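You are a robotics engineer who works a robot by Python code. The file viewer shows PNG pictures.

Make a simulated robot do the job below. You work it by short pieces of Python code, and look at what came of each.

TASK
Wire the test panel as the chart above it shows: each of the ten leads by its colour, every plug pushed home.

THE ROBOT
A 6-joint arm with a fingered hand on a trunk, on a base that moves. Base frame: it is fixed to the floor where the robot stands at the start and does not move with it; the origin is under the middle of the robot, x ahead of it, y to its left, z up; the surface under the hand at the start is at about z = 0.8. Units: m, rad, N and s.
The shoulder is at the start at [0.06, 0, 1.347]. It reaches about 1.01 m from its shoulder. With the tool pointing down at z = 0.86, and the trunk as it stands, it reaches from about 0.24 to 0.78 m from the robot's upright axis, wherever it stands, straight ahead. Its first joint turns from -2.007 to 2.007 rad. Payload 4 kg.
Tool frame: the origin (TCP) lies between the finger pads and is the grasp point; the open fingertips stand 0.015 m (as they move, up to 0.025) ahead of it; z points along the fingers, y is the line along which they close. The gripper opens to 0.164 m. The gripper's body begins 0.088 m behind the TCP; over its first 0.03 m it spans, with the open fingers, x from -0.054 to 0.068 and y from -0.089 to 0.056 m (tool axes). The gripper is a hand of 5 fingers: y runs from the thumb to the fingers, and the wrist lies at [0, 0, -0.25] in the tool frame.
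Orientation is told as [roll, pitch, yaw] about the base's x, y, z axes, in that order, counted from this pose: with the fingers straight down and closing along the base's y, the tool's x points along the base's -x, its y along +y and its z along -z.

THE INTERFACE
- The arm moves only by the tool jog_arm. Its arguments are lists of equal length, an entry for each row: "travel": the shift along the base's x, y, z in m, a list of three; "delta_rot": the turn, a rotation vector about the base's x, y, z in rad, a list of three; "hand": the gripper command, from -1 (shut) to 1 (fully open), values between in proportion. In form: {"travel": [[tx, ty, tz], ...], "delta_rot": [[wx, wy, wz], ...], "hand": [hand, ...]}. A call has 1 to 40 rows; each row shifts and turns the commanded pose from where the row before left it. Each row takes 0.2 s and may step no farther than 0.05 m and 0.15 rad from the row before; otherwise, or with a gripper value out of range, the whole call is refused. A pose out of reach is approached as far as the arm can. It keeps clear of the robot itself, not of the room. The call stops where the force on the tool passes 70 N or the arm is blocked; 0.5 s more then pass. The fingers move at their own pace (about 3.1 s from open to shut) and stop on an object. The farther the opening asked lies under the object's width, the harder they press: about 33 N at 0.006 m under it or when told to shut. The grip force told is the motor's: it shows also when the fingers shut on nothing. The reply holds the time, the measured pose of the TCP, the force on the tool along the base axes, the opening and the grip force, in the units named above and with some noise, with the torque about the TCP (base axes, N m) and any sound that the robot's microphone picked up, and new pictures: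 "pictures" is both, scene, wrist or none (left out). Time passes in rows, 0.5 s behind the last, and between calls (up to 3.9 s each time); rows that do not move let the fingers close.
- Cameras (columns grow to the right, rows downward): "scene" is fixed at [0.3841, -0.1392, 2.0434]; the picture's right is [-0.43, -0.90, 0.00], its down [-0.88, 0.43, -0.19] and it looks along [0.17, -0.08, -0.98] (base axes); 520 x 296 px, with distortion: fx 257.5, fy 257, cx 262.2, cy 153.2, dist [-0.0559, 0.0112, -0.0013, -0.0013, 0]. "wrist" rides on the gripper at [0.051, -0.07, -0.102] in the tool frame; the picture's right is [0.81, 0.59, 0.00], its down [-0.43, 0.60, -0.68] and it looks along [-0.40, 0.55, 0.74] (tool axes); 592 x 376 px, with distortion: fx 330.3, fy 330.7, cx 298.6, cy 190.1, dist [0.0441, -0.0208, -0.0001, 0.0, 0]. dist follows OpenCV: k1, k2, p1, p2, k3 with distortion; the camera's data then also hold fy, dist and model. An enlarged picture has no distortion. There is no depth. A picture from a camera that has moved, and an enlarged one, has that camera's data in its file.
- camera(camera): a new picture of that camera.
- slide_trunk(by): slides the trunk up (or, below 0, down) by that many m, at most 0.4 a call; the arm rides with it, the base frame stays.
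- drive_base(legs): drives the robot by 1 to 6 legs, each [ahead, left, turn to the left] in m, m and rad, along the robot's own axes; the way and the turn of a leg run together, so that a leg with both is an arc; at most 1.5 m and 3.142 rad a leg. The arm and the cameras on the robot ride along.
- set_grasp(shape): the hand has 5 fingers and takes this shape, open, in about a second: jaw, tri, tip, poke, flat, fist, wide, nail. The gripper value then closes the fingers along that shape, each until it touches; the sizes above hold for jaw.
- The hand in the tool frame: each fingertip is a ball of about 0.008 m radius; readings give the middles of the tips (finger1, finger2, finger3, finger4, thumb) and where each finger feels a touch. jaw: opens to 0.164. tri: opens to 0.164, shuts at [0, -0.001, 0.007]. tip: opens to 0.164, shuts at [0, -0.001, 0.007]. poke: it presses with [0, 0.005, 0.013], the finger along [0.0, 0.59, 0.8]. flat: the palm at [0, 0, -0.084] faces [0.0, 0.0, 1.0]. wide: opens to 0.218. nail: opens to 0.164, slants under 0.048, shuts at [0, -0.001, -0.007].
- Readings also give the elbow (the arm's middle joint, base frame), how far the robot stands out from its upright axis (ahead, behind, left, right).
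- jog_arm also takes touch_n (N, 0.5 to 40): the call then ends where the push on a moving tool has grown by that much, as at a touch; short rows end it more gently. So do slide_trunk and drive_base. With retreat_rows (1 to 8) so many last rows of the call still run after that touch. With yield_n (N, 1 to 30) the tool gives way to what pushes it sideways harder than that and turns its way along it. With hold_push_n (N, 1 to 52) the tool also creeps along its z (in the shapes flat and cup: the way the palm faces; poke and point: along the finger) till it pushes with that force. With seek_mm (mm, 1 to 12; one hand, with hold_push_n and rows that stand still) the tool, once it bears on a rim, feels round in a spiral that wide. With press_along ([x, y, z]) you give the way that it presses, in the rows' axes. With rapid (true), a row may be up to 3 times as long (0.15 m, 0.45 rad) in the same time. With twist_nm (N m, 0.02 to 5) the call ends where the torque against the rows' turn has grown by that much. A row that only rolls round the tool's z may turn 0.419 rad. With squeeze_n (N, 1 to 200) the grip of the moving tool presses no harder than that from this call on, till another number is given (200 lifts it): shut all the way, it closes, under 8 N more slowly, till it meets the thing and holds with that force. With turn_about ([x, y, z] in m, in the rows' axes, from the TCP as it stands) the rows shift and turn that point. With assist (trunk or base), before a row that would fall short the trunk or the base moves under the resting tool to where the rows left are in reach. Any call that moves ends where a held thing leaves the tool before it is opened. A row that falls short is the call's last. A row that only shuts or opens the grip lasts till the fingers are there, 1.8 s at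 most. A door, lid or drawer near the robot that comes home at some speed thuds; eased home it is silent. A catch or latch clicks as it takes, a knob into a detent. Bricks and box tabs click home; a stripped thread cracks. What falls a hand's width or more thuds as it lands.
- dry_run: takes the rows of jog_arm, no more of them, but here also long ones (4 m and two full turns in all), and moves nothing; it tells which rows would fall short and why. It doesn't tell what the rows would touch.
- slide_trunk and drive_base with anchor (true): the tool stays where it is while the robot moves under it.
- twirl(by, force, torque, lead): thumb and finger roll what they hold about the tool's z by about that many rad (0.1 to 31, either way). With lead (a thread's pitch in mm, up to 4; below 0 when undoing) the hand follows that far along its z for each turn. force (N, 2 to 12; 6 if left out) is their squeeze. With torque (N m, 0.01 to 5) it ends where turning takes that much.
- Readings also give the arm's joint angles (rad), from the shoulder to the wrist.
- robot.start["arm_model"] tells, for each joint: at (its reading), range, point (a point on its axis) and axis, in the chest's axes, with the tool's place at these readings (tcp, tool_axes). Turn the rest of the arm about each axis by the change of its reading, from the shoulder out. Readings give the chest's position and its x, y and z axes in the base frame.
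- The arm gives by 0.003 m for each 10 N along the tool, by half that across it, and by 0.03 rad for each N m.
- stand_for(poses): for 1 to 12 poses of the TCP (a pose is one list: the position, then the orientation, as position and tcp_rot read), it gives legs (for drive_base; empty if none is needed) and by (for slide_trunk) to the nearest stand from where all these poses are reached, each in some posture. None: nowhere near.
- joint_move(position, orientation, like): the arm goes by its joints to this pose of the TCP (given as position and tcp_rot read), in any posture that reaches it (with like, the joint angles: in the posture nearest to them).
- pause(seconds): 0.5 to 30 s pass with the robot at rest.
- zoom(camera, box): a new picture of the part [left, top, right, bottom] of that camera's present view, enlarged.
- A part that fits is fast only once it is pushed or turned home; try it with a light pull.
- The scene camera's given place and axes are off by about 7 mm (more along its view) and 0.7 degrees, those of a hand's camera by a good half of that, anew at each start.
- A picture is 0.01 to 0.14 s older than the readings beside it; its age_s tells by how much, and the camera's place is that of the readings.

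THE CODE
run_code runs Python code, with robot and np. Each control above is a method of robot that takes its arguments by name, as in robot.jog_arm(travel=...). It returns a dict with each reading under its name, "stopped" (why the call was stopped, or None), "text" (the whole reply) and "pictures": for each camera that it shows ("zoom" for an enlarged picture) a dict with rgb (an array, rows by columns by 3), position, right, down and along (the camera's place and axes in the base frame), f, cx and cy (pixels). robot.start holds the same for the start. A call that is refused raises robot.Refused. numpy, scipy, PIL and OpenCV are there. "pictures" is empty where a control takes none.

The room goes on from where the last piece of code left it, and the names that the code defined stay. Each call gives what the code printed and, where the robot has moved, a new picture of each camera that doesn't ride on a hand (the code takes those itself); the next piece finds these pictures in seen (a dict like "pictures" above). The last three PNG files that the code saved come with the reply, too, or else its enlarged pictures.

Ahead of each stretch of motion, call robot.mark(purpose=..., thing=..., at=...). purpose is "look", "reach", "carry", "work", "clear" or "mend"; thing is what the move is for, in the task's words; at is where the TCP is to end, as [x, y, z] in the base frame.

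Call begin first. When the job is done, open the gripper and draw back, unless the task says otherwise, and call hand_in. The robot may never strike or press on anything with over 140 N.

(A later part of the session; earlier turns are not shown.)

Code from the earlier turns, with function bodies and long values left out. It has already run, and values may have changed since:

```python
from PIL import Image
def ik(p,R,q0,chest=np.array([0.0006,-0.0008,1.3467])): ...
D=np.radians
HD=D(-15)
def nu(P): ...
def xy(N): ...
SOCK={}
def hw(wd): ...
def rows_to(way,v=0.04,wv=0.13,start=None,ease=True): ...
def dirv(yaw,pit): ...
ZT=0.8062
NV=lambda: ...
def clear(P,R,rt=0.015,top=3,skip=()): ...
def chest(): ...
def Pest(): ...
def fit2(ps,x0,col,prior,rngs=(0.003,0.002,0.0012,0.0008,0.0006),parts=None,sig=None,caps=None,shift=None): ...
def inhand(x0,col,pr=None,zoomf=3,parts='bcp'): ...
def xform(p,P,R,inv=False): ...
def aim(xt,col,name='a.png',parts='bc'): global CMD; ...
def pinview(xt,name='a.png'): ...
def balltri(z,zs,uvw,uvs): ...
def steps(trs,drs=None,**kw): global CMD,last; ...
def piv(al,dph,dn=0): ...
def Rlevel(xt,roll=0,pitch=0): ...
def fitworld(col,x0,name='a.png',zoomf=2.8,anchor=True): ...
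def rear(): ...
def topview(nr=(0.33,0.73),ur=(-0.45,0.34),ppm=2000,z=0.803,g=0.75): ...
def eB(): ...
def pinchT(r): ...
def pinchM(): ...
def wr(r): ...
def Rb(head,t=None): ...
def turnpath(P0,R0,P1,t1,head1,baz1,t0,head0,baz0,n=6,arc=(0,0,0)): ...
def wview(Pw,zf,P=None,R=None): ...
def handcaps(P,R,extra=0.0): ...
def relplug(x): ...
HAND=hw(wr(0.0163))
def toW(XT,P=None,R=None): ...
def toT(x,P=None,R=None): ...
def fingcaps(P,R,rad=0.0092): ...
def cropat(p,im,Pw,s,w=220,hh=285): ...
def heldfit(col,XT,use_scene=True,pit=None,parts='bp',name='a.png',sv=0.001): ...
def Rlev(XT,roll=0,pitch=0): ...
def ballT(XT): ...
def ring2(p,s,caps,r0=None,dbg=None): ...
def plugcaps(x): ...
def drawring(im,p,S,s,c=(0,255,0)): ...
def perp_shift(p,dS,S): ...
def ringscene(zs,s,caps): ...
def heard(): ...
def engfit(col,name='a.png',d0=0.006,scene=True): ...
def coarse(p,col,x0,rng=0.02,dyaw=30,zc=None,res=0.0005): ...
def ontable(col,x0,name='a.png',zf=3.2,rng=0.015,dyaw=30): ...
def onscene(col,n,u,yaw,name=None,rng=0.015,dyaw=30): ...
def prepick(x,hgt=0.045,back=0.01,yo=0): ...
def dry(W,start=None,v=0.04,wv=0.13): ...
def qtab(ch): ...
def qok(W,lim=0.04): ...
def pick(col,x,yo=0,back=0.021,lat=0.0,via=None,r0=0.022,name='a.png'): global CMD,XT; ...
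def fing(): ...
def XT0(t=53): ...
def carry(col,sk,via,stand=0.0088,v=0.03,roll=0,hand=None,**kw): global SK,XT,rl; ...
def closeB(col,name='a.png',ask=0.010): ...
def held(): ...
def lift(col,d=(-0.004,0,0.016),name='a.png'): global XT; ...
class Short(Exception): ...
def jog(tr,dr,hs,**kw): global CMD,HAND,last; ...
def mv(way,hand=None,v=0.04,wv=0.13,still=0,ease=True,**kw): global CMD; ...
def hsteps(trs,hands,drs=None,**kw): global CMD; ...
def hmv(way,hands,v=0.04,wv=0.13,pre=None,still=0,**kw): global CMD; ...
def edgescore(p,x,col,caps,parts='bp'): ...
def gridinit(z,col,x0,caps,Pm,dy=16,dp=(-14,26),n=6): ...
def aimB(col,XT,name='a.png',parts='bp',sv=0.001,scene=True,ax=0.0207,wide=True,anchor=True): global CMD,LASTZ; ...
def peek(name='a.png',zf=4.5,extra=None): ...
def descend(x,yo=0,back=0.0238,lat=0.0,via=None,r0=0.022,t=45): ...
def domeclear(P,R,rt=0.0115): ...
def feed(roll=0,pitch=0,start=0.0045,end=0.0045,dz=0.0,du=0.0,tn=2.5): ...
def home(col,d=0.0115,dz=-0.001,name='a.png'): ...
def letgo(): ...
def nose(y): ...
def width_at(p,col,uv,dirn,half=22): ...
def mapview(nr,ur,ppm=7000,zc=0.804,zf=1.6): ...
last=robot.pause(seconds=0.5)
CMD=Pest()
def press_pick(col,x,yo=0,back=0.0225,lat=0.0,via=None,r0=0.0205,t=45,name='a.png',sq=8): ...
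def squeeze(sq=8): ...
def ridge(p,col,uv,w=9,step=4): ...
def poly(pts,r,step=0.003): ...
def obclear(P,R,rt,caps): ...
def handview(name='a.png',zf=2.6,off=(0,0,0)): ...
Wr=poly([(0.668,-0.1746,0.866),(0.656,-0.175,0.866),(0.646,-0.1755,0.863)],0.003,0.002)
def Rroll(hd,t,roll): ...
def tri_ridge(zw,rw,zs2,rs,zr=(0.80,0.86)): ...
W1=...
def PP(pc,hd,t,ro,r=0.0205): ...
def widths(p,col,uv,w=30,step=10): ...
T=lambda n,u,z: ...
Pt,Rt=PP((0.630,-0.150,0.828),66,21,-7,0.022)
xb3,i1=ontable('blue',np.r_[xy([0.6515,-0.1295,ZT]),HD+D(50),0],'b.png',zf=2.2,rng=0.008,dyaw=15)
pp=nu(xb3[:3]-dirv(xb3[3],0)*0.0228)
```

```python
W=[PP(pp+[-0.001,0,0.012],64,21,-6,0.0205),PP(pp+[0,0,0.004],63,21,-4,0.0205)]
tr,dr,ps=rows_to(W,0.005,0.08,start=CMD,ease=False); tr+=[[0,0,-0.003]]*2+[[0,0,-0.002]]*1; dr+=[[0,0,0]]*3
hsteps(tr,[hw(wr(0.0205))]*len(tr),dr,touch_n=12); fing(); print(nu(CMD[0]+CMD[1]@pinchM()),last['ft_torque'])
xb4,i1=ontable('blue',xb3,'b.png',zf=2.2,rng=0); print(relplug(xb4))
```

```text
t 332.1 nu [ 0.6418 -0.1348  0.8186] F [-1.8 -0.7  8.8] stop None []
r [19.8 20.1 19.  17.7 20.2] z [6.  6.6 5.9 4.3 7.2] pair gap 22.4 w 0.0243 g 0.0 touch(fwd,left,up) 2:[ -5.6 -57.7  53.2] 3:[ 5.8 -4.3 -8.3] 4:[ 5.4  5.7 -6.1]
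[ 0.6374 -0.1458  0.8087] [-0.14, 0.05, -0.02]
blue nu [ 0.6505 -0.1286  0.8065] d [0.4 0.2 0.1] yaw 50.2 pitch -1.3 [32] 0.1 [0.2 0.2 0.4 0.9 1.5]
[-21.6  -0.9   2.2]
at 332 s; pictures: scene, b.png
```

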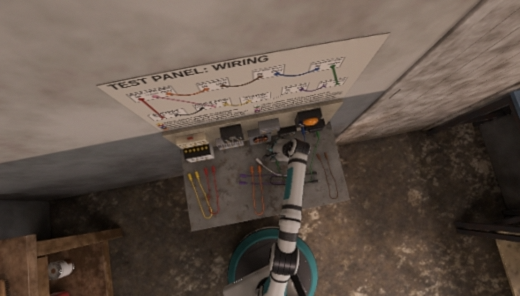

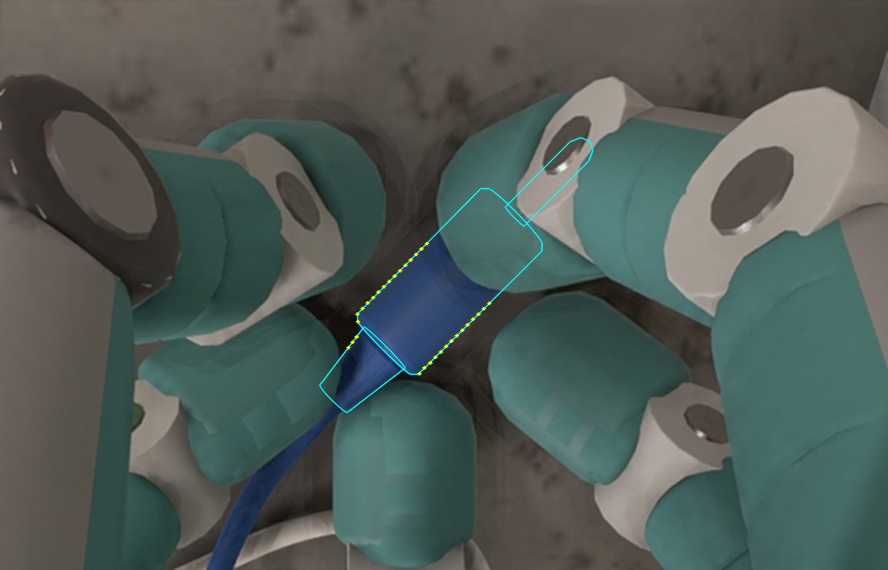

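```python
hsteps([xy([-0.001,0,-0.001]),[0,0,0],[0,0,0]],[hw(0.010)]*3,squeeze_n=7); fing(); print(nu(CMD[0]+CMD[1]@pinchM())); handview('b.png',zf=1.8);
```

```text
t 333.2 nu [ 0.6412 -0.1358  0.8181] F [-0.2 -1.8  6.7] stop None []
r [13.8 13.9 11.9 13.7 11.4] z [6.3 5.7 4.6 5.2 5.3] pair gap 17.2 w 0.014 g 5.3 touch(fwd,left,up) 1:[19.7 -0.7 10. ] 2:[ 18.2 -10.3   5.3] 3:[ 4.8 -5.9 -1.1] 4:[ 2.6  5.6 -0.1]
[ 0.6378 -0.142   0.81  ]
at 333 s; pictures: scene, b.png
```

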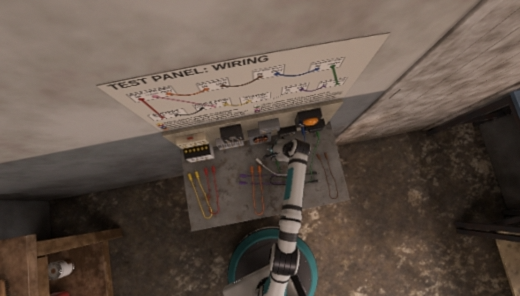

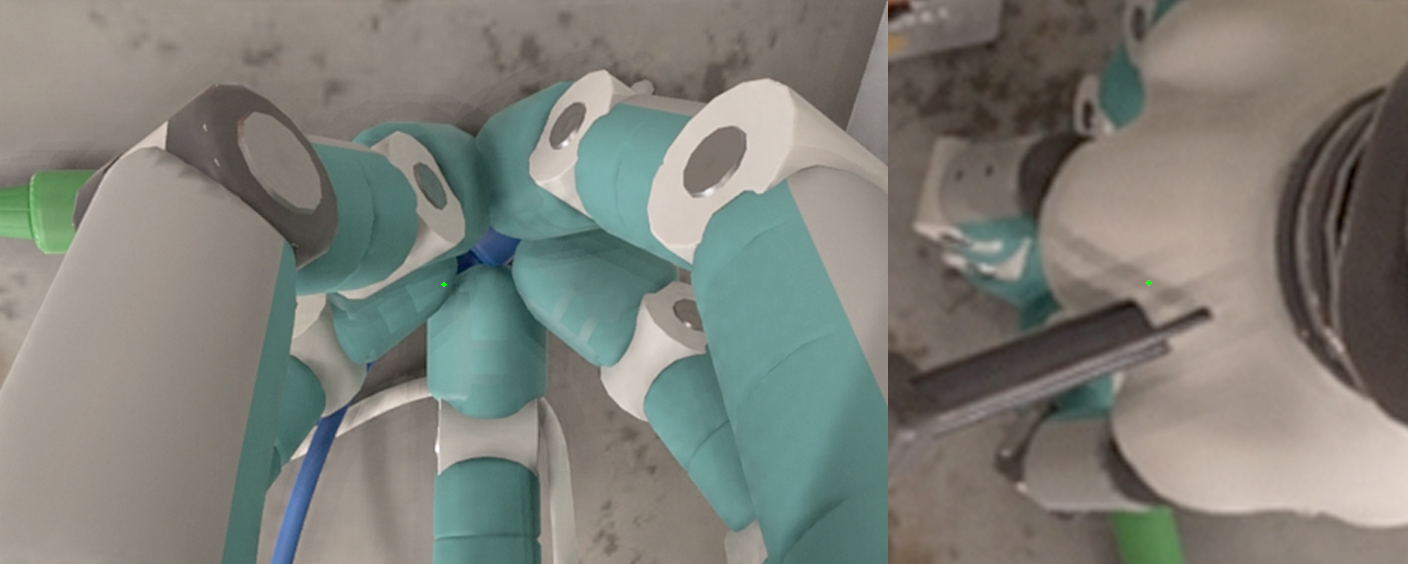

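```python
pm=pinchM(); z0=(CMD[0]+CMD[1]@pm)[2]
def PM(pc,hd,t,ro): R=Rroll(hd,t,ro); return xy(pc)-R@pm,R
W=[PM((0.634,-0.130,z0+0.0003),62,22,-4),PM((0.630,-0.112,z0),60,25,-3),PM((0.627,-0.098,z0-0.0003),57,33,-1),PM((0.626,-0.092,z0-0.0005),55,42,0)]
g1n=np.r_[xy([0.589,-0.133,ZT]),HD,0]; G1=plugcaps(g1n)
print([ (clear(P,R,0.013,1,skip=('table',))[0][:2],obclear(P,R,0.013,G1)[0],obclear(P,R,0.013,W1)[0]) for P,R in rows_to(W,0.008,0.1,start=CMD)[2]])
robot.mark(purpose='mend',thing='blue lead, second plug: slide it to a free spot',at=W[-1][0].tolist())
if qok(W):
    mv(W,v=0.007,wv=0.07); fing(); print(nu(CMD[0]+CMD[1]@pinchM())); handview('b.png',zf=1.8);
```

```text
[((1.7, 'plug_spaI'), 1.3, 51.4), ((7.9, 'plug_spaI'), -3.3, 44.6), ((13.5, 'plug_spaI'), -2.8, 38.0), ((11.4, 'sta'), -1.6, 31.6), ((11.5, 'sta'), 1.4, 25.8), ((14.0, 'sta'), 5.7, 20.9), ((17.3, 'sta'), 5.7, 18.3), ((18.9, 'plug_spaI'), 4.0, 17.0), ((18.4, 'plug_spaI'), 2.6, 16.3)]
t 336.1 nu [ 0.6289 -0.0891  0.8184] err [ 0.   0.3 -1.1] F [0.3 0.6 3.8] stop None []
r [11.4 11.2 11.4 10.1  9.9] z [4.9 5.1 4.7 4.4 4. ] pair gap 14.2 w 0.0129 g 3.0 touch(fwd,left,up) 
[ 0.6277 -0.0922  0.8108]
at 336 s; pictures: scene, b.png
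```

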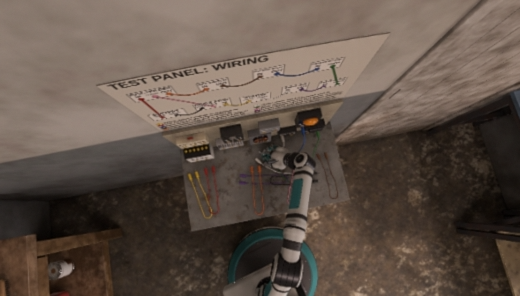

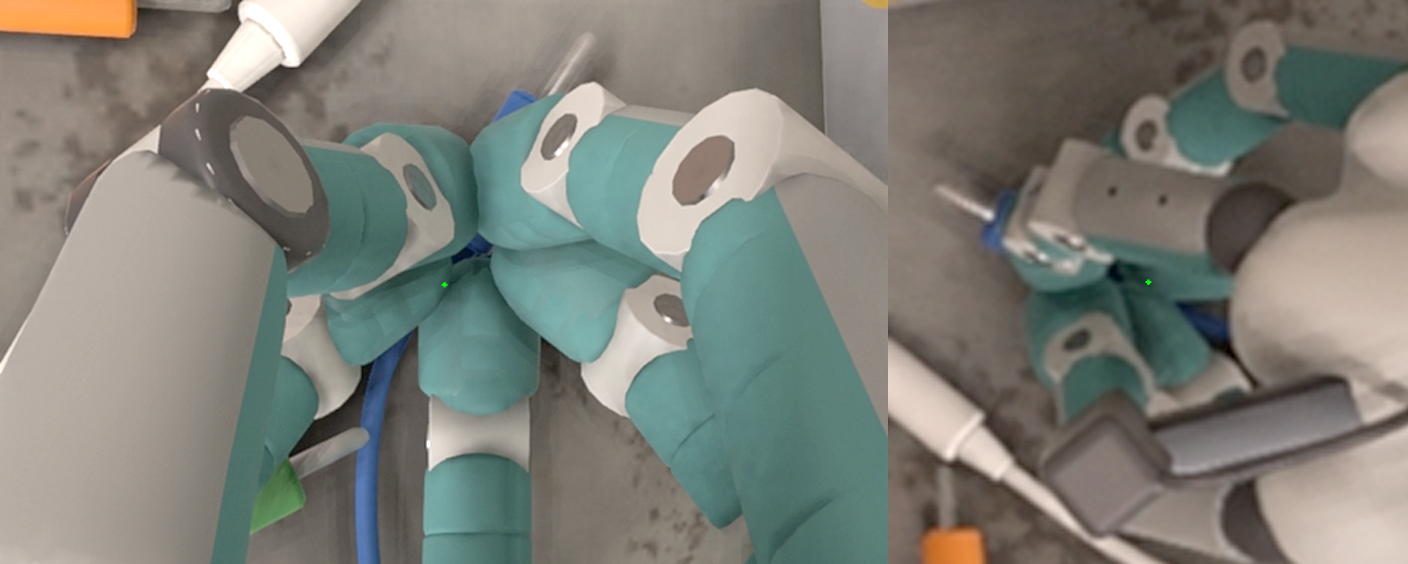

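```python
a=dirv(HD+D(55),0)
hsteps([a*0.0005,a*0.001,[0,0,-0.001],[0,0,0]],[hw(0.0205)]*4); fing(); print(nu(CMD[0]+CMD[1]@pinchM()))
x0=np.r_[xy([0.640,-0.0755,ZT]),HD+D(50),0]
xb5,i1=ontable('blue',x0,'b.png',zf=2.2,rng=0.008,dyaw=15); print(relplug(xb5)); xs,i2=onscene('blue',*nu(xb5[:3])[:2],np.degrees(xb5[3]-HD),'a.png',rng=0)
```

```text
t 338.3 nu [ 0.6297 -0.0865  0.8213] F [ 0.8  0.7 10.7] stop None []
r [18.6 18.8 16.6 16.9 18.1] z [5.7 7.  6.  4.3 7.2] pair gap 18.5 w 0.0208 g 0.0 touch(fwd,left,up) 3:[-0.7 -9.1 -9.4] 4:[ 0.   8.9 -9.3]
[ 0.6259 -0.0923  0.8082]
blue nu [ 0.6388 -0.0753  0.8064] d [-1.2  0.2  0.2] yaw 52.7 pitch -0.8 [16] 0.16 [0.3 0.2 0.4 0.9 1.7]
[-21.3  -0.    1.8]
blue nu [ 0.6374 -0.0686  0.8065] yaw 72.2 [13] 0.39 [0.2 0.2 0.4 1.1 1.6]
at 338 s; pictures: scene, b.png, a.png
```

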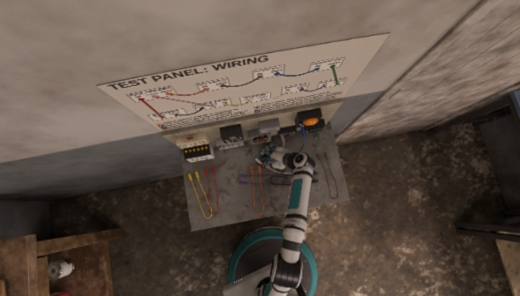

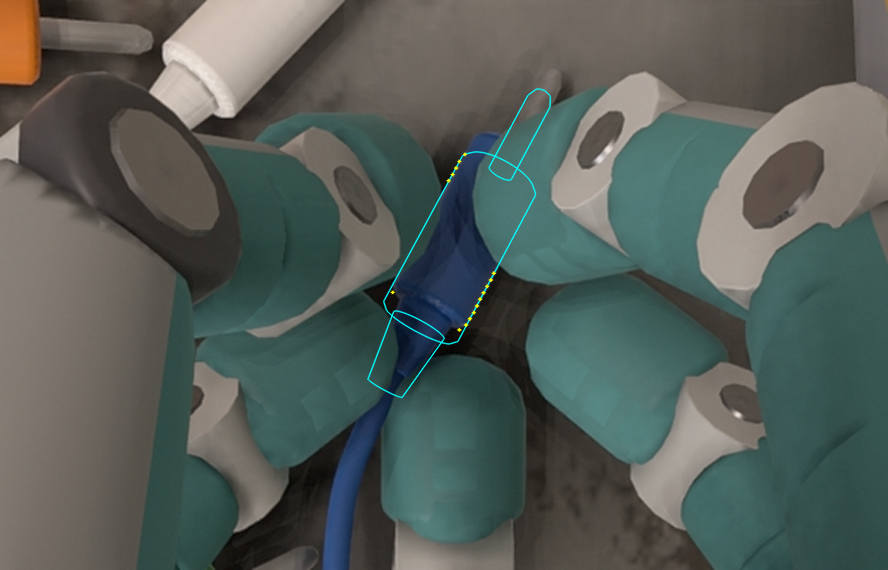

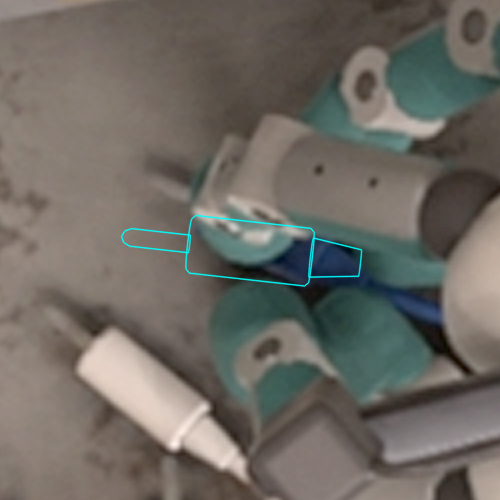

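```python
def squeeze(sq=7,ask=0.009):
    hsteps([[0,0,-0.002],[0,0,0],[0,0,0]],[hw(ask)]*3,squeeze_n=sq); fing(); return held()
robot.mark(purpose='reach',thing='blue lead, second plug',at=CMD[0].tolist())
hsteps([a*0.0017+[0,0,-0.0012],a*0.0017],[hw(0.0242)]*2); fing(); xb6,i1=ontable('blue',xb5+np.r_[a*0.0027,0,0],'b.png',zf=2.2,rng=0); rp=relplug(xb6); print(rp)
if -24.5<rp[0]<-18 and abs(rp[1])<2.2 and last['contact_force'][2]>5:
    if squeeze():
        robot.mark(purpose='carry',thing='blue lead, second plug, to FLASHER OUT',at=SOCK['flaO'].tolist())
        mv([(CMD[0]+xy([-0.004,-0.003,0.016]),CMD[1])],v=0.008); fing()
        if held(): XT=heldfit('blue',XT0(46),True,name='a.png')
```

```text
t 339.2 nu [ 0.6309 -0.0855  0.8238] F [-0.4 -1.2 15.7] stop None []
r [19.9 20.1 17.1 19.1 20.4] z [7.2 6.3 6.4 5.9 6.7] pair gap 20.6 w 0.0236 g 0.1 touch(fwd,left,up) 3:[ -2.1 -10.   -9.4] 4:[-1.8  8.2 -9.8]
blue nu [ 0.641  -0.0728  0.8066] d [0.6 0.2 0.2] yaw 52.4 pitch -1.4 [30] 0.25 [0.2 0.1 0.4 0.7 1.6]
[-23.2   0.9   2.7]
t 340.3 nu [ 0.6304 -0.0839  0.8159] F [-1.4 -2.6  7.6] stop None []
r [ 9.6  9.7 10.   9.8 12.2] z [4.8 5.5 3.9 4.2 5.1] pair gap 14.8 w 0.013 g 7.5 touch(fwd,left,up) 3:[-19.3 -16.8 -10.3] 4:[-20.1  18.8 -10.4]
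t 341.5 nu [ 0.6273 -0.0873  0.8284] err [ 0.8 -0.4 -3.5] F [ 0.7 -0.4 -0.2] stop None []
r [ 9.6  9.2 11.1 12.3 12. ] z [4.8 6.5 4.4 4.  6.7] pair gap 16.1 w 0.012 g 6.5 touch(fwd,left,up) 4:[2.5 5.1 0.3]
NO HOLD
at 342 s; pictures: scene, b.png
```

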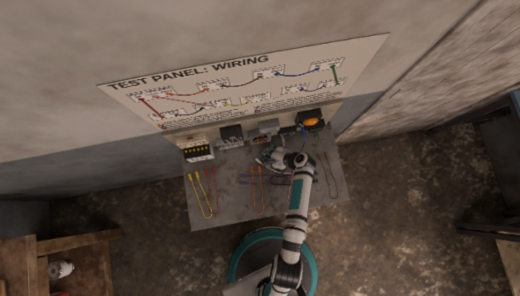

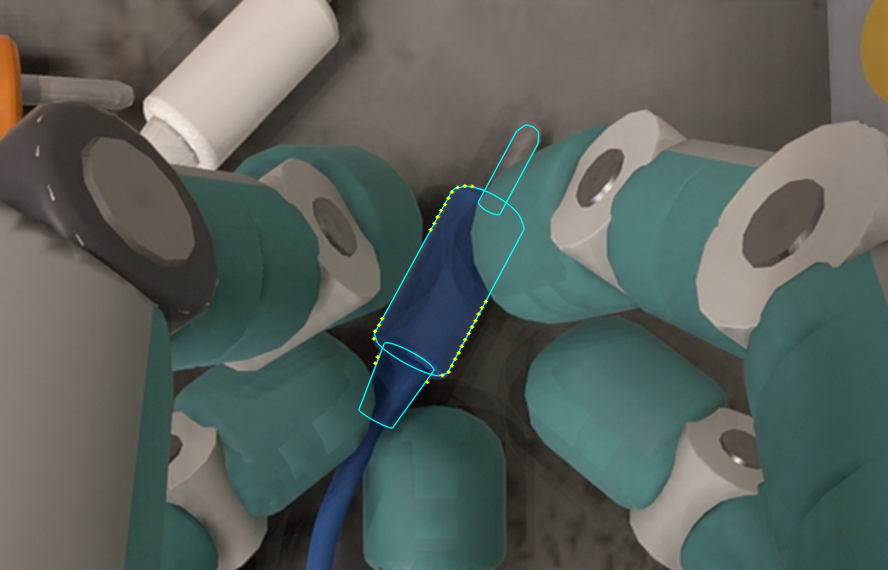

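```python
print(last['text']); zw,zs=handview('b.png',zf=1.8)
try: XT=heldfit('blue',XT0(46),True,name='a.png')
except Exception as e: print(e)
```

```text
time_s: 341.5
position: [0.5862, -0.2407, 0.829]
tcp_rot: [-0.272, 0.687, -2.845]
contact_force: [0.6, -0.6, -0.2]
ft_torque: [-0.02, 0.01, 0.0]
width: 0.012
grasp_force: 6.5
shape: jaw
fingertips: [[0.0089, -0.0036, 0.0048], [0.0054, 0.0075, 0.0065], [-0.0056, 0.0096, 0.0044], [-0.011, -0.0056, 0.004], [-0.0004, -0.012, 0.0067]]
touch: [-, -, -, [-0.008, -0.0035, 0.0057], -]
joint angles: [0.663, 0.489, 0.0, 1.405, 0.78, 1.203, 0.234]
elbow: [0.1435, -0.1054, 1.1101]
joints allow a turn about the tool's z of: [2.793, -3.142]
trunk travel left (down, up): [-0.343, 0.647]
robot x, y, heading: [-0.0741, 0.016, -0.0]
stands out: [0.688, 0.336, 0.308, 0.432]
chest position: [-0.0693, 0.0161, 0.8137]
chest axes: [[1.0, -0.0001, -0.0014], [0.0001, 1.0, 0.0004], [0.0014, -0.0004, 1.0]]
held: yaw 53.4 pitch -9.6 pinch [-23.5  -0.5  -0.1] [39, 51] 0.29 [0.4 0.1 0.8 0.5 1. ] [0.4 0.7 0.1]
at 342 s; pictures: b.png, a.png
```

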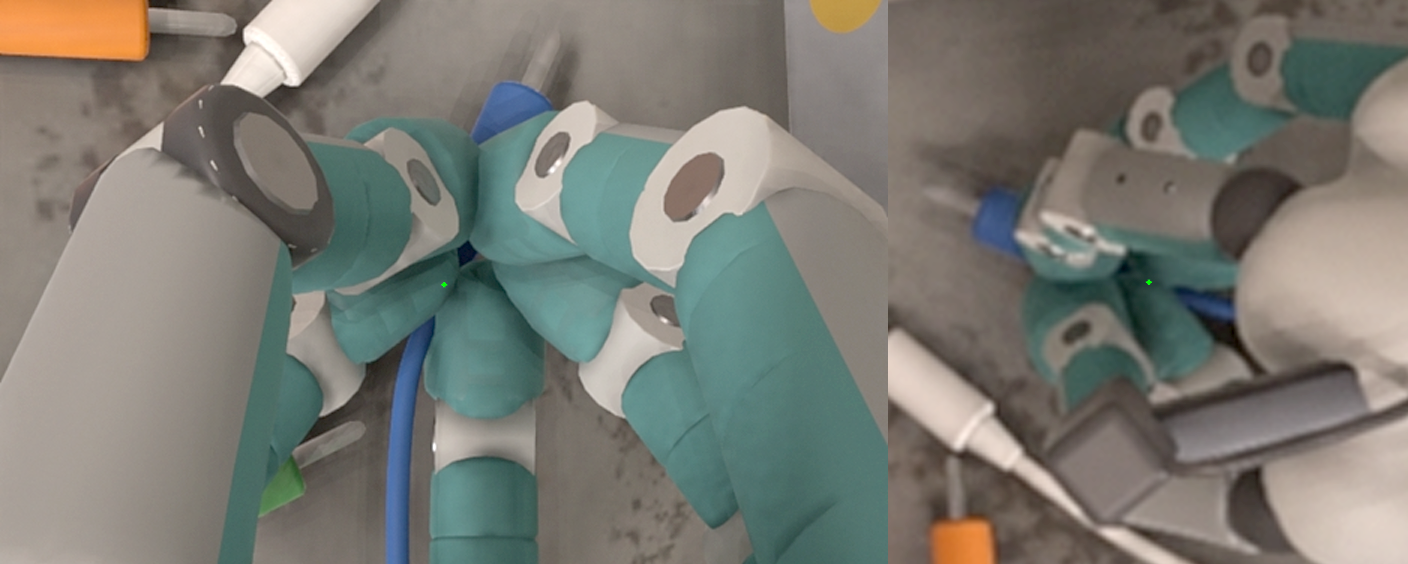

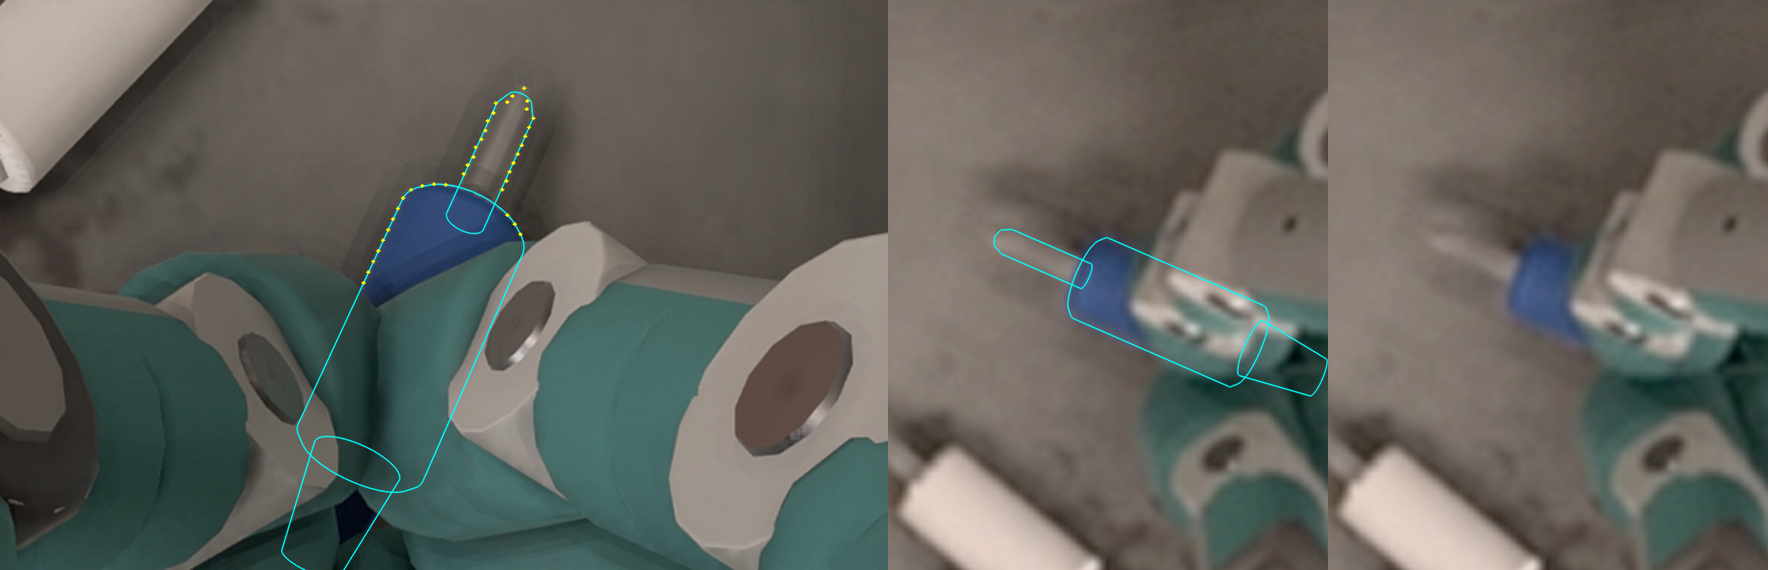

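```python
robot.mark(purpose='mend',thing='blue lead, second plug: grip the sleeve nearer the barrel',at=(CMD[0]-[0,0,0.01]).tolist())
xw=toW(XT); a=dirv(xw[3],0); Pm=CMD[0]+CMD[1]@pinchM(); print(nu(Pm),nu(xw[:3]))
R=Rb(xw[3]+D(1),44); pp=xw[:3]-a*0.0200; pp[2]=0.8085; tcp=pp-R@pinchT(0.0205)
Pc=np.r_[Pm[:2],0.8125]-R@pinchM()
tr,dr,ps=rows_to([(Pc,R)],0.005,0.06,start=CMD,ease=False); hs=[HAND]*len(tr); d=tcp+[0,0,-0.005]-Pc; print(nu(d))
tr+=[d*0.25,d*0.35,d*0.4,[0,0,0]]; dr+=[[0,0,0]]*4; hs+=[hw(0.025)]*4
hsteps(tr,hs,dr); fing(); xb7,i1=ontable('blue',np.r_[xw[:2],ZT,xw[3],0],'b.png',zf=2.2,rng=0); print(relplug(xb7))
```

```text
[ 0.6242 -0.0896  0.8217] [ 0.6377 -0.0706  0.8179]
[ 0.0033  0.0064 -0.0014]
t 343.2 nu [ 0.6299 -0.0819  0.8234] F [-1.3 -1.3  9.8] stop None []
r [20.2 20.2 18.3 17.8 20.2] z [6.4 5.7 5.  4.4 6.3] pair gap 21.0 w 0.0254 g 0.0 touch(fwd,left,up) 3:[-1.3 -9.1 -9.1] 4:[-1.6  9.6 -9.5]
blue nu [ 0.6394 -0.0697  0.8067] d [1.7 1.  0.5] yaw 54.0 pitch -1.8 [31] 0.27 [0.2 0.1 0.4 0.7 1.5]
[-22.8   0.4   3.2]
at 343 s; pictures: scene, b.png
```

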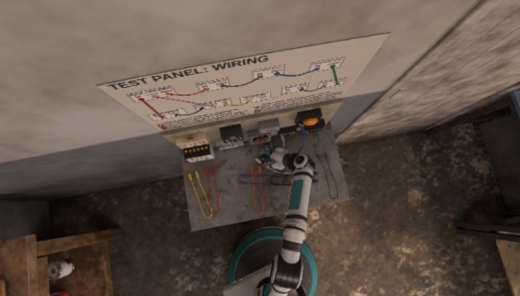

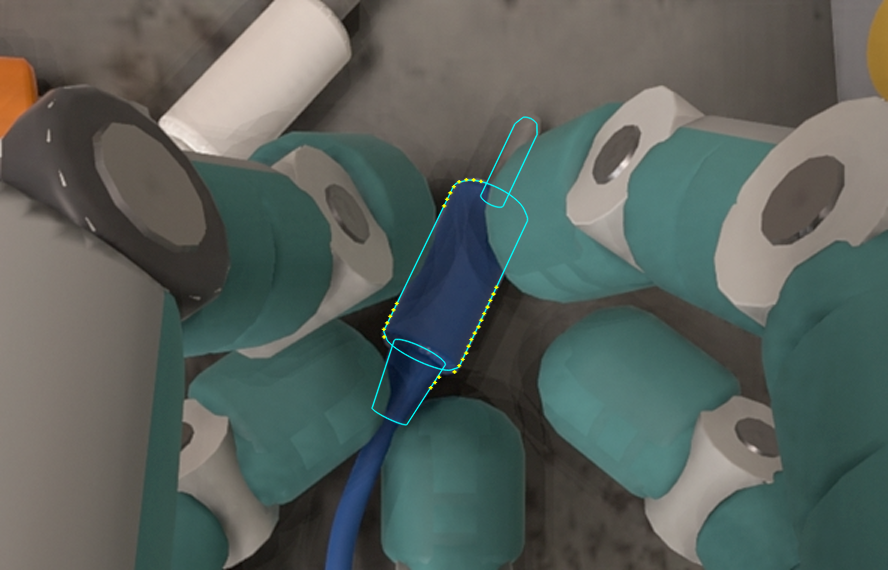

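```python
a=dirv(xb7[3],0); P_,R_=Pest()
hsteps([a*0.002+[0,0,-0.0015],a*0.0022,[0,0,0]],[hw(0.0282)]*3); fing(); xb8,i1=ontable('blue',xb7,'b.png',zf=2.2,rng=0); rp=relplug(xb8); print(rp)
if -21.5<rp[0]<-17.5 and abs(rp[1])<2.2 and last['contact_force'][2]>5:
    squeeze()
    robot.mark(purpose='carry',thing='blue lead, second plug, to FLASHER OUT',at=SOCK['flaO'].tolist())
    mv([(CMD[0]+xy([-0.004,-0.003,0.018]),CMD[1])],v=0.008); fing()
    held(); XT=heldfit('blue',XT0(46),True,name='a.png')
```

```text
t 344.3 nu [ 0.6314 -0.0802  0.8241] F [-1.4 -3.1 15.3] stop None []
r [22.4 22.7 20.7 20.2 21.9] z [5.8 5.9 5.9 5.8 7.5] pair gap 25.0 w 0.0285 g 0.1 touch(fwd,left,up) 3:[ -2.2 -12.3  -9.3] 4:[-1.5 12.7 -9.1]
blue nu [ 0.6407 -0.0706  0.8067] d [ 1.3 -0.9  0. ] yaw 54.1 pitch -1.8 [55] 0.12 [0.2 0.1 0.4 0.6 1.5]
[-20.8   1.3   1.9]
t 345.4 nu [ 0.6332 -0.0772  0.8168] F [-1.6 -2.   7.5] stop None []
r [10.  12.3 10.4 11.5 13. ] z [4.  6.  4.9 5.5 6.1] pair gap 16.8 w 0.0134 g 5.0 touch(fwd,left,up) 3:[ 2.1 -6.9  0.1] 4:[ 1.1  7.7 -2. ]
t 346.7 nu [ 0.6293 -0.0798  0.8325] err [ 0.1  0.4 -2.3] F [ 0.9 -0.9 -0.7] stop None []
r [12.2 14.  15.3 14.3 14.1] z [6.1 7.8 8.3 8.8 7. ] pair gap 17.2 w 0.0082 g 0.1 touch(fwd,left,up) 3:[ 0.8 -2.6 -2.7] 4:[ 1.5  3.2 -3.3]
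NO HOLD
held: yaw 53.7 pitch -21.5 pinch [-19.5  -0.1   0.9] [23, 27] 0.34 [0.5 0.2 0.8 0.6 1.2] [1.3 0.4 0.3]
at 347 s; pictures: scene, b.png, a.png
```

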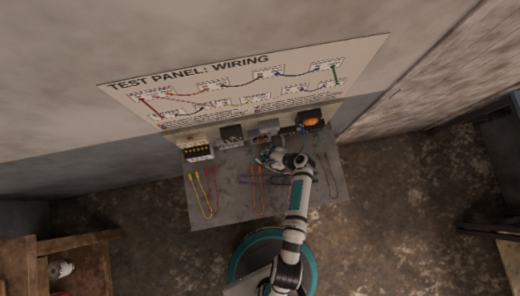

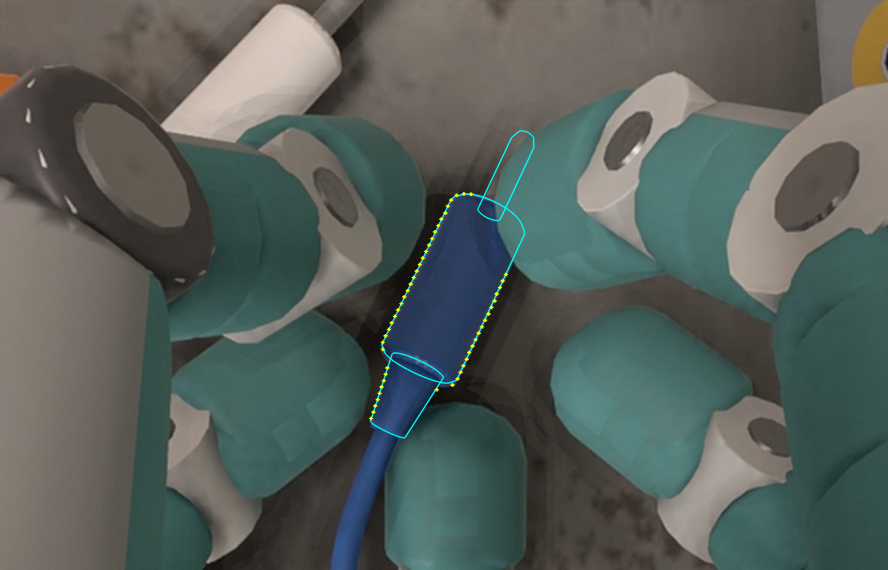

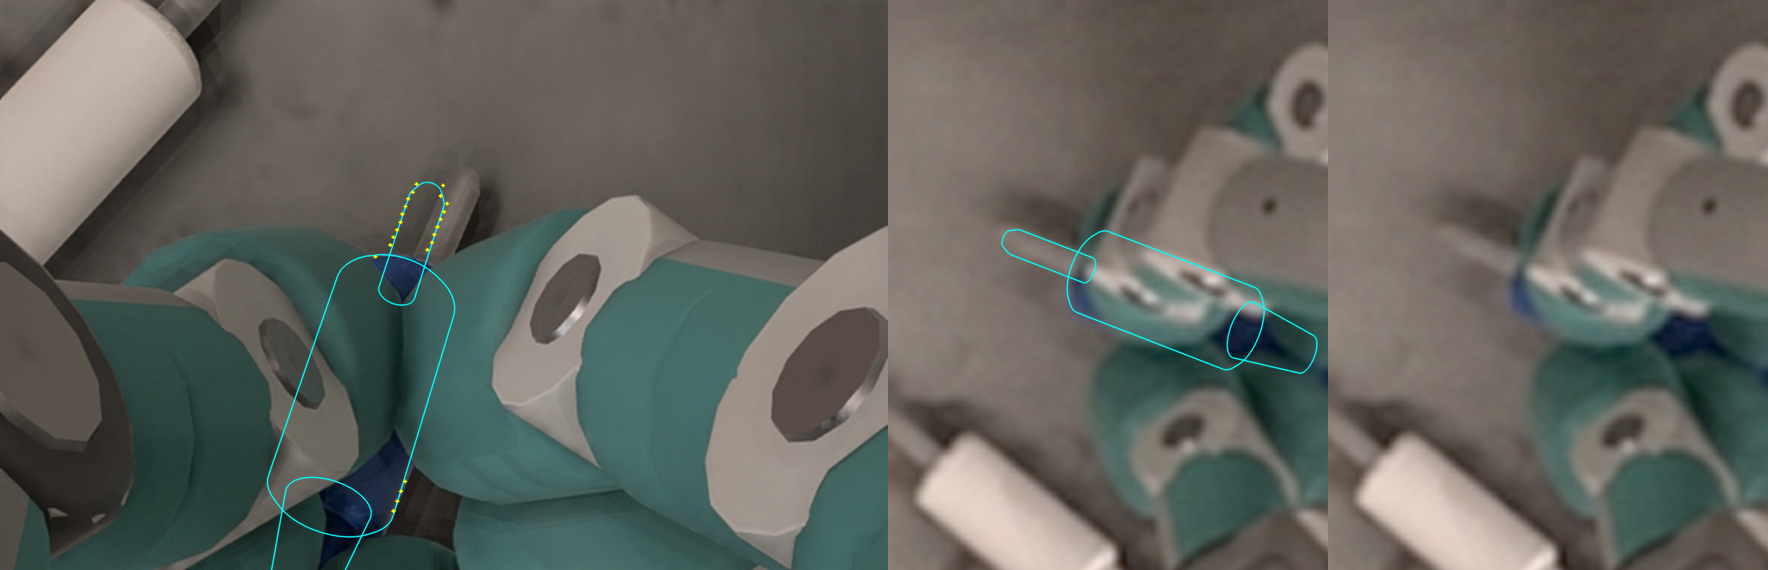

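```python
robot.mark(purpose='mend',thing='blue lead, second plug: the grip lapsed, grip again',at=(CMD[0]-[0,0,0.01]).tolist())
a=dirv(D(54)+HD,0); Pm=CMD[0]+CMD[1]@pinchM(); print(nu(Pm)); R=CMD[1]
pp=np.r_[Pm[:2],0.8085]-a*0.0005; tcp=pp-R@pinchT(0.0205); Pc=np.r_[Pm[:2],0.8135]-R@pinchM()
tr,dr,ps=rows_to([(Pc,R)],0.005,0.06,start=CMD,ease=False); hs=[HAND]*len(tr); d=tcp+[0,0,-0.005]-Pc; print(nu(d))
tr+=[d*0.35,d*0.35,d*0.3,[0,0,0]]; dr+=[[0,0,0]]*4; hs+=[hw(0.026)]*4
hsteps(tr,hs,dr); fing(); xb9,i1=ontable('blue',xb8,'b.png',zf=2.2,rng=0.004,dyaw=6); rp=relplug(xb9); print(rp)
def squeeze(sq=8,ask=0.0066):
    hsteps([[0,0,-0.002],[0,0,0],[0,0,0]],[hw(ask)]*3,squeeze_n=sq); fing(); return held()
def unload(n=6,back=None):
    hsteps([[0,0,0.0012]]*n+[[0,0,0.002],[0,0,0.003]],[HAND]*(n+2)); fing(); return held()
if -22.5<rp[0]<-17.5 and abs(rp[1])<2.2 and last['contact_force'][2]>5:
    squeeze()
    robot.mark(purpose='carry',thing='blue lead, second plug, to FLASHER OUT',at=SOCK['flaO'].tolist())
    unload(); XT=heldfit('blue',XT0(46),True,name='a.png')
```

```text
[ 0.6277 -0.0822  0.8194]
[ 0.0023  0.0031 -0.0079]
t 348.6 nu [ 0.63   -0.0791  0.8226] F [-1.8 -1.9  7.9] stop None []
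r [20.9 20.5 18.5 18.4 21.3] z [6.2 5.1 4.6 5.1 6. ] pair gap 21.6 w 0.0268 g 0.1 touch(fwd,left,up) 3:[ -0.5 -10.5  -8.9] 4:[-0.3 11.  -9.2]
blue nu [ 0.6377 -0.0682  0.8066] d [-3.   2.4 -0.1] yaw 56.5 pitch -1.5 [31] 0.22 [0.2 0.1 0.4 0.7 1.5]
[-20.7   0.2   2.2]
t 349.7 nu [ 0.6311 -0.0782  0.818 ] F [-0.6 -1.   4.7] stop None []
r [ 9.4 10.4 12.3 11.5 10.5] z [4.5 4.9 3.7 4.8 5. ] pair gap 17.3 w 0.013 g 8.1 touch(fwd,left,up) 3:[ 3.2 -5.7  1.3] 4:[ 2.4  6.6 -0.1]
t 351.6 nu [ 0.632  -0.0777  0.8299] F [-0.1 -0.2  0.7] stop None []
r [ 9.4  9.7 12.4 11.5 10.5] z [4.5 5.2 5.7 4.8 5. ] pair gap 16.7 w 0.0127 g 8.6 touch(fwd,left,up) 3:[ 2.1 -5.9  1.6] 4:[2.4 7.  1.5]
held: yaw 54.9 pitch -8.8 pinch [-19.6  -0.1   0.2] [34, 43] 0.4 [0.4 0.1 0.7 0.5 0.9] [-1.   1.3 -0.2]
at 352 s; pictures: scene, b.png, a.png
```

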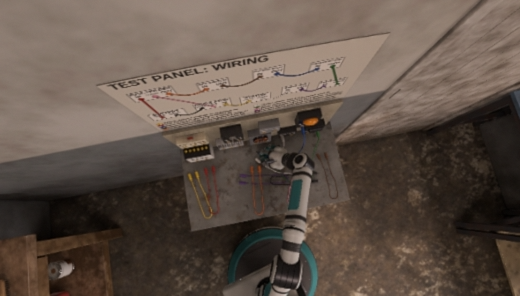

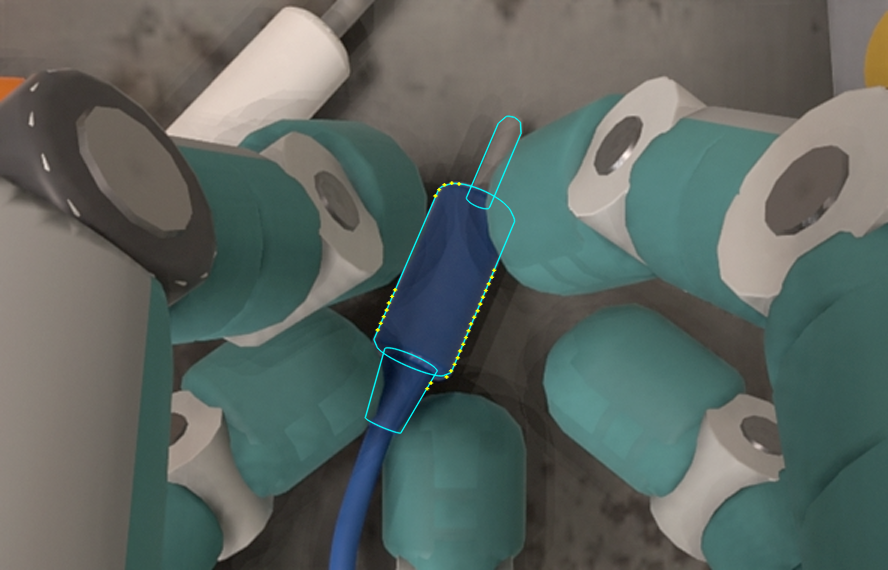

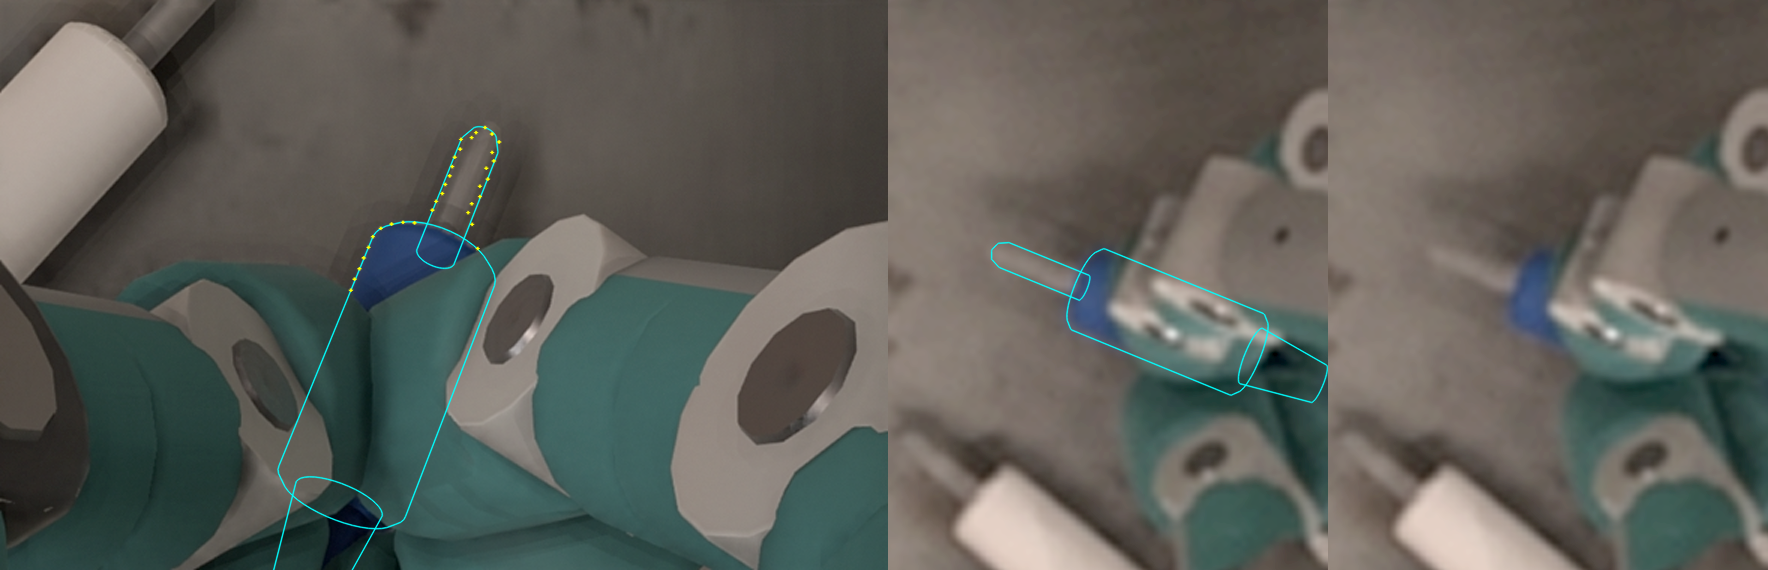

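```python
ok=carry('blue','flaO',[(0.618,-0.083,0.862),(0.606,-0.105,0.93),(0.606,-0.128,1.0)],stand=0.0135,v=0.025,roll=D(-8))
if ok and held(): XT,rl=aimB('blue',XT)
```

```text
clear (34.8, 'fla', 'f1.0') home [(7.6, 'fla', 'f1.0'), (39.2, 'sta', 'f4.0')]
t 356.5 nu [ 0.6299 -0.1322  1.0256] err [-0.7 -0.5 -0.7] F [ 0.9  0.4 -0.2] stop None []
r [ 9.4  9.7 12.4 11.5 10.5] z [4.5 5.2 5.7 4.8 5. ] pair gap 16.7 w 0.0126 g 7.9 touch(fwd,left,up) 3:[ 1.8 -5.8  1.3] 4:[2.7 6.8 1.7]
cands [(np.float64(34.2), [0.6, 4.8]), (np.float64(33.8), [0.7, 5.1]), (np.float64(33.7), [0.7, 5.1]), (np.float64(33.5), [0.8, 5.2]), (np.float64(33.4), [0.8, 5.3])]
ring [-0.5 -1.6  0.5] 96 scene [-0.1  0.1 -0. ] 0.92 | ball rel [-13.3   1.9   1.8] yaw 1.1 pitch 5.7 pinch [-19.7   0.2   2. ] [34, 40] 0.21 [0.2 0.3 0.5 0.5 1. ] sh [-0.1 -0.1 -0. ]
at 357 s; pictures: scene, a.png
```

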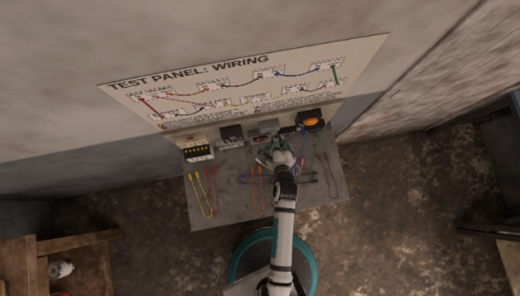

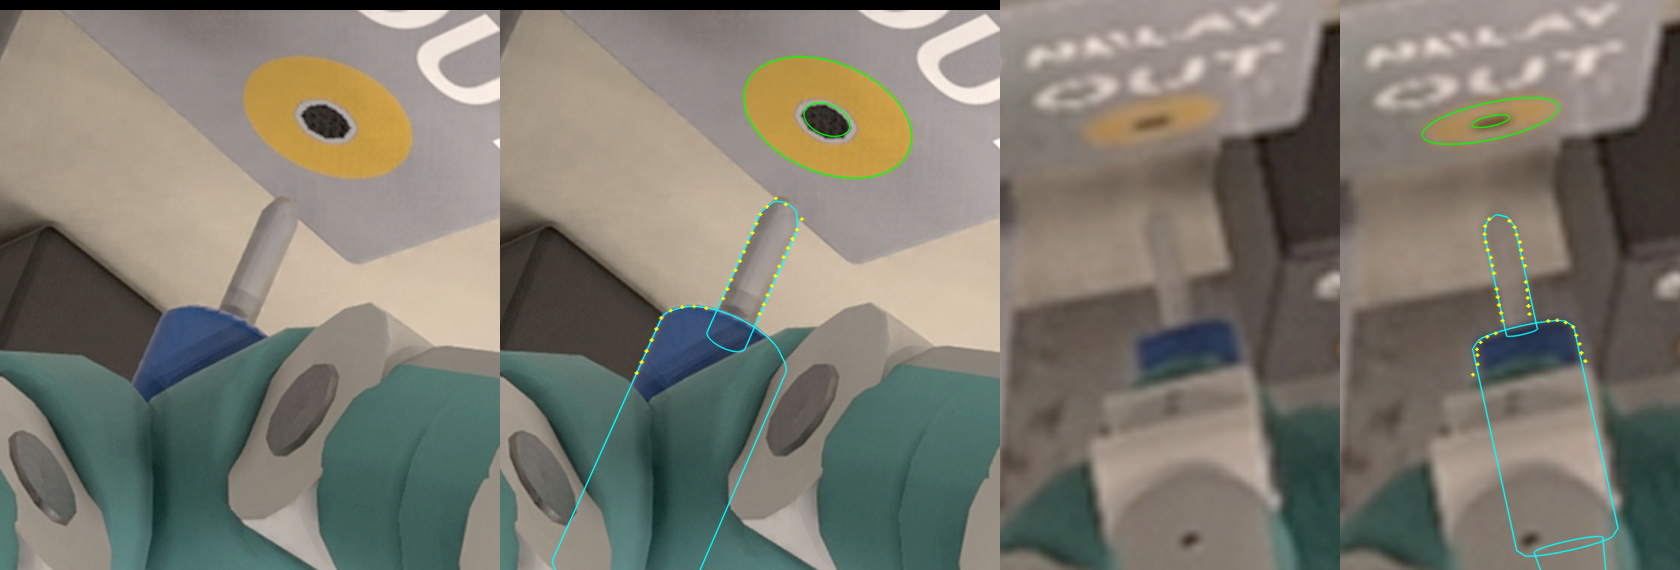

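```python
robot.mark(purpose='work',thing='blue plug: push into FLASHER OUT',at=(SOCK['flaO']-NV()*0.03).tolist())
feed(D(-8),D(1.0)); engfit('blue','a.png',0.009);
```

```text
t 359.4 nu [ 0.6461 -0.1327  1.0273] F [-0.4  0.1 -0.2] stop stopped in row 11: the force on the tool changed by as much  []
r [ 9.4  9.7 12.4 11.5 10.5] z [4.5 5.2 5.7 4.8 5. ] pair gap 16.7 w 0.0126 g 7.8 touch(fwd,left,up) 3:[ 2.2 -5.7  0.8] 4:[2.6 6.6 1.1]
ball [ 1.3 -1.5  0.1]
gap 10.0 yaw 0.5 pitch 2.0 pinch rel [-42.   -0.    1.2] ring [-0.9 -1.1  0.1] 86 [10, 7] [0.2 0.5 0.7 1.1 1.9]
at 360 s; pictures: scene, a.png
```

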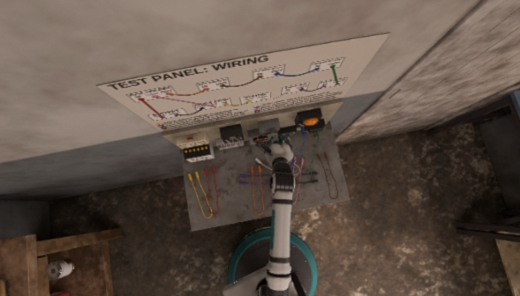

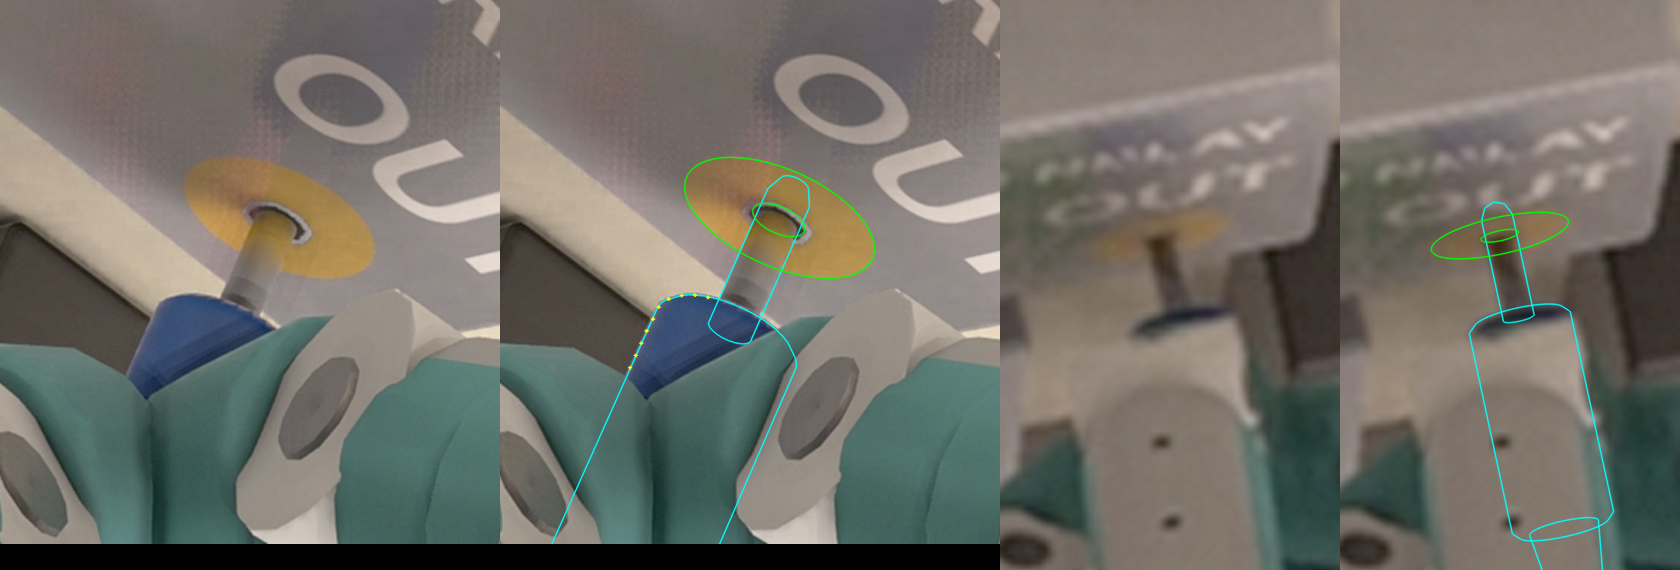

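```python
mv([(CMD[0]+xy([0.009,0,-0.0005]),CMD[1])],v=0.002,ease=False,touch_n=8); fing(); g,xe=engfit('blue','b.png',0.004)
if held() and abs(xe[3]-HD)<D(6) and abs(xe[4])<D(7) and g<0.007: sn=home('blue',dz=-0.0005)
```

```text
t 363.5 nu [ 0.6511 -0.1314  1.0275] err [-4.   1.2  0.8] F [-3.6  0.   1.7] stop stopped in row 5: the force on the tool changed by as much as was asked; the commanded pose now lies on the row's line, as far along as the tool got []
r [ 9.4  9.7 12.4 11.5 10.5] z [4.5 5.2 5.7 4.8 5. ] pair gap 16.7 w 0.0126 g 8.6 touch(fwd,left,up) 3:[ 2.4 -5.8  1.2] 4:[1.2 5.1 1.1]
gap 2.3 yaw -1.2 pitch 1.1 pinch rel [-38.    0.4   1.3] ring [ 0.1 -0.3  0.2] 59 [9, 7] [0.2 0.4 0.6 1.5 2.4]
t 367.5 nu [ 0.6531 -0.1324  1.0291] err [-9.6 -1.   2. ] F [-7.7 -0.6  0.3] stop stopped in row 6: the force on the tool changed by as much as was asked; the commanded pose now lies on the row's line, as far along as the tool got []
r [ 9.4  9.7 12.9 12.2 10.5] z [4.5 5.2 5.5 5.  5. ] pair gap 17.5 w 0.0127 g 7.4 touch(fwd,left,up) 3:[ 2.9 -5.8 -1.3] 4:[ 3.1  4.6 -1.5]
gap 4.4 yaw 0.5 pitch 1.8 pinch rel [-35.9   1.2   1.9] ring [-0.5 -1.9  0.8] 41 [9, 3] [0.2 0.5 0.7 1.6 2.3]
at 368 s; pictures: scene, b.png, a.png
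```

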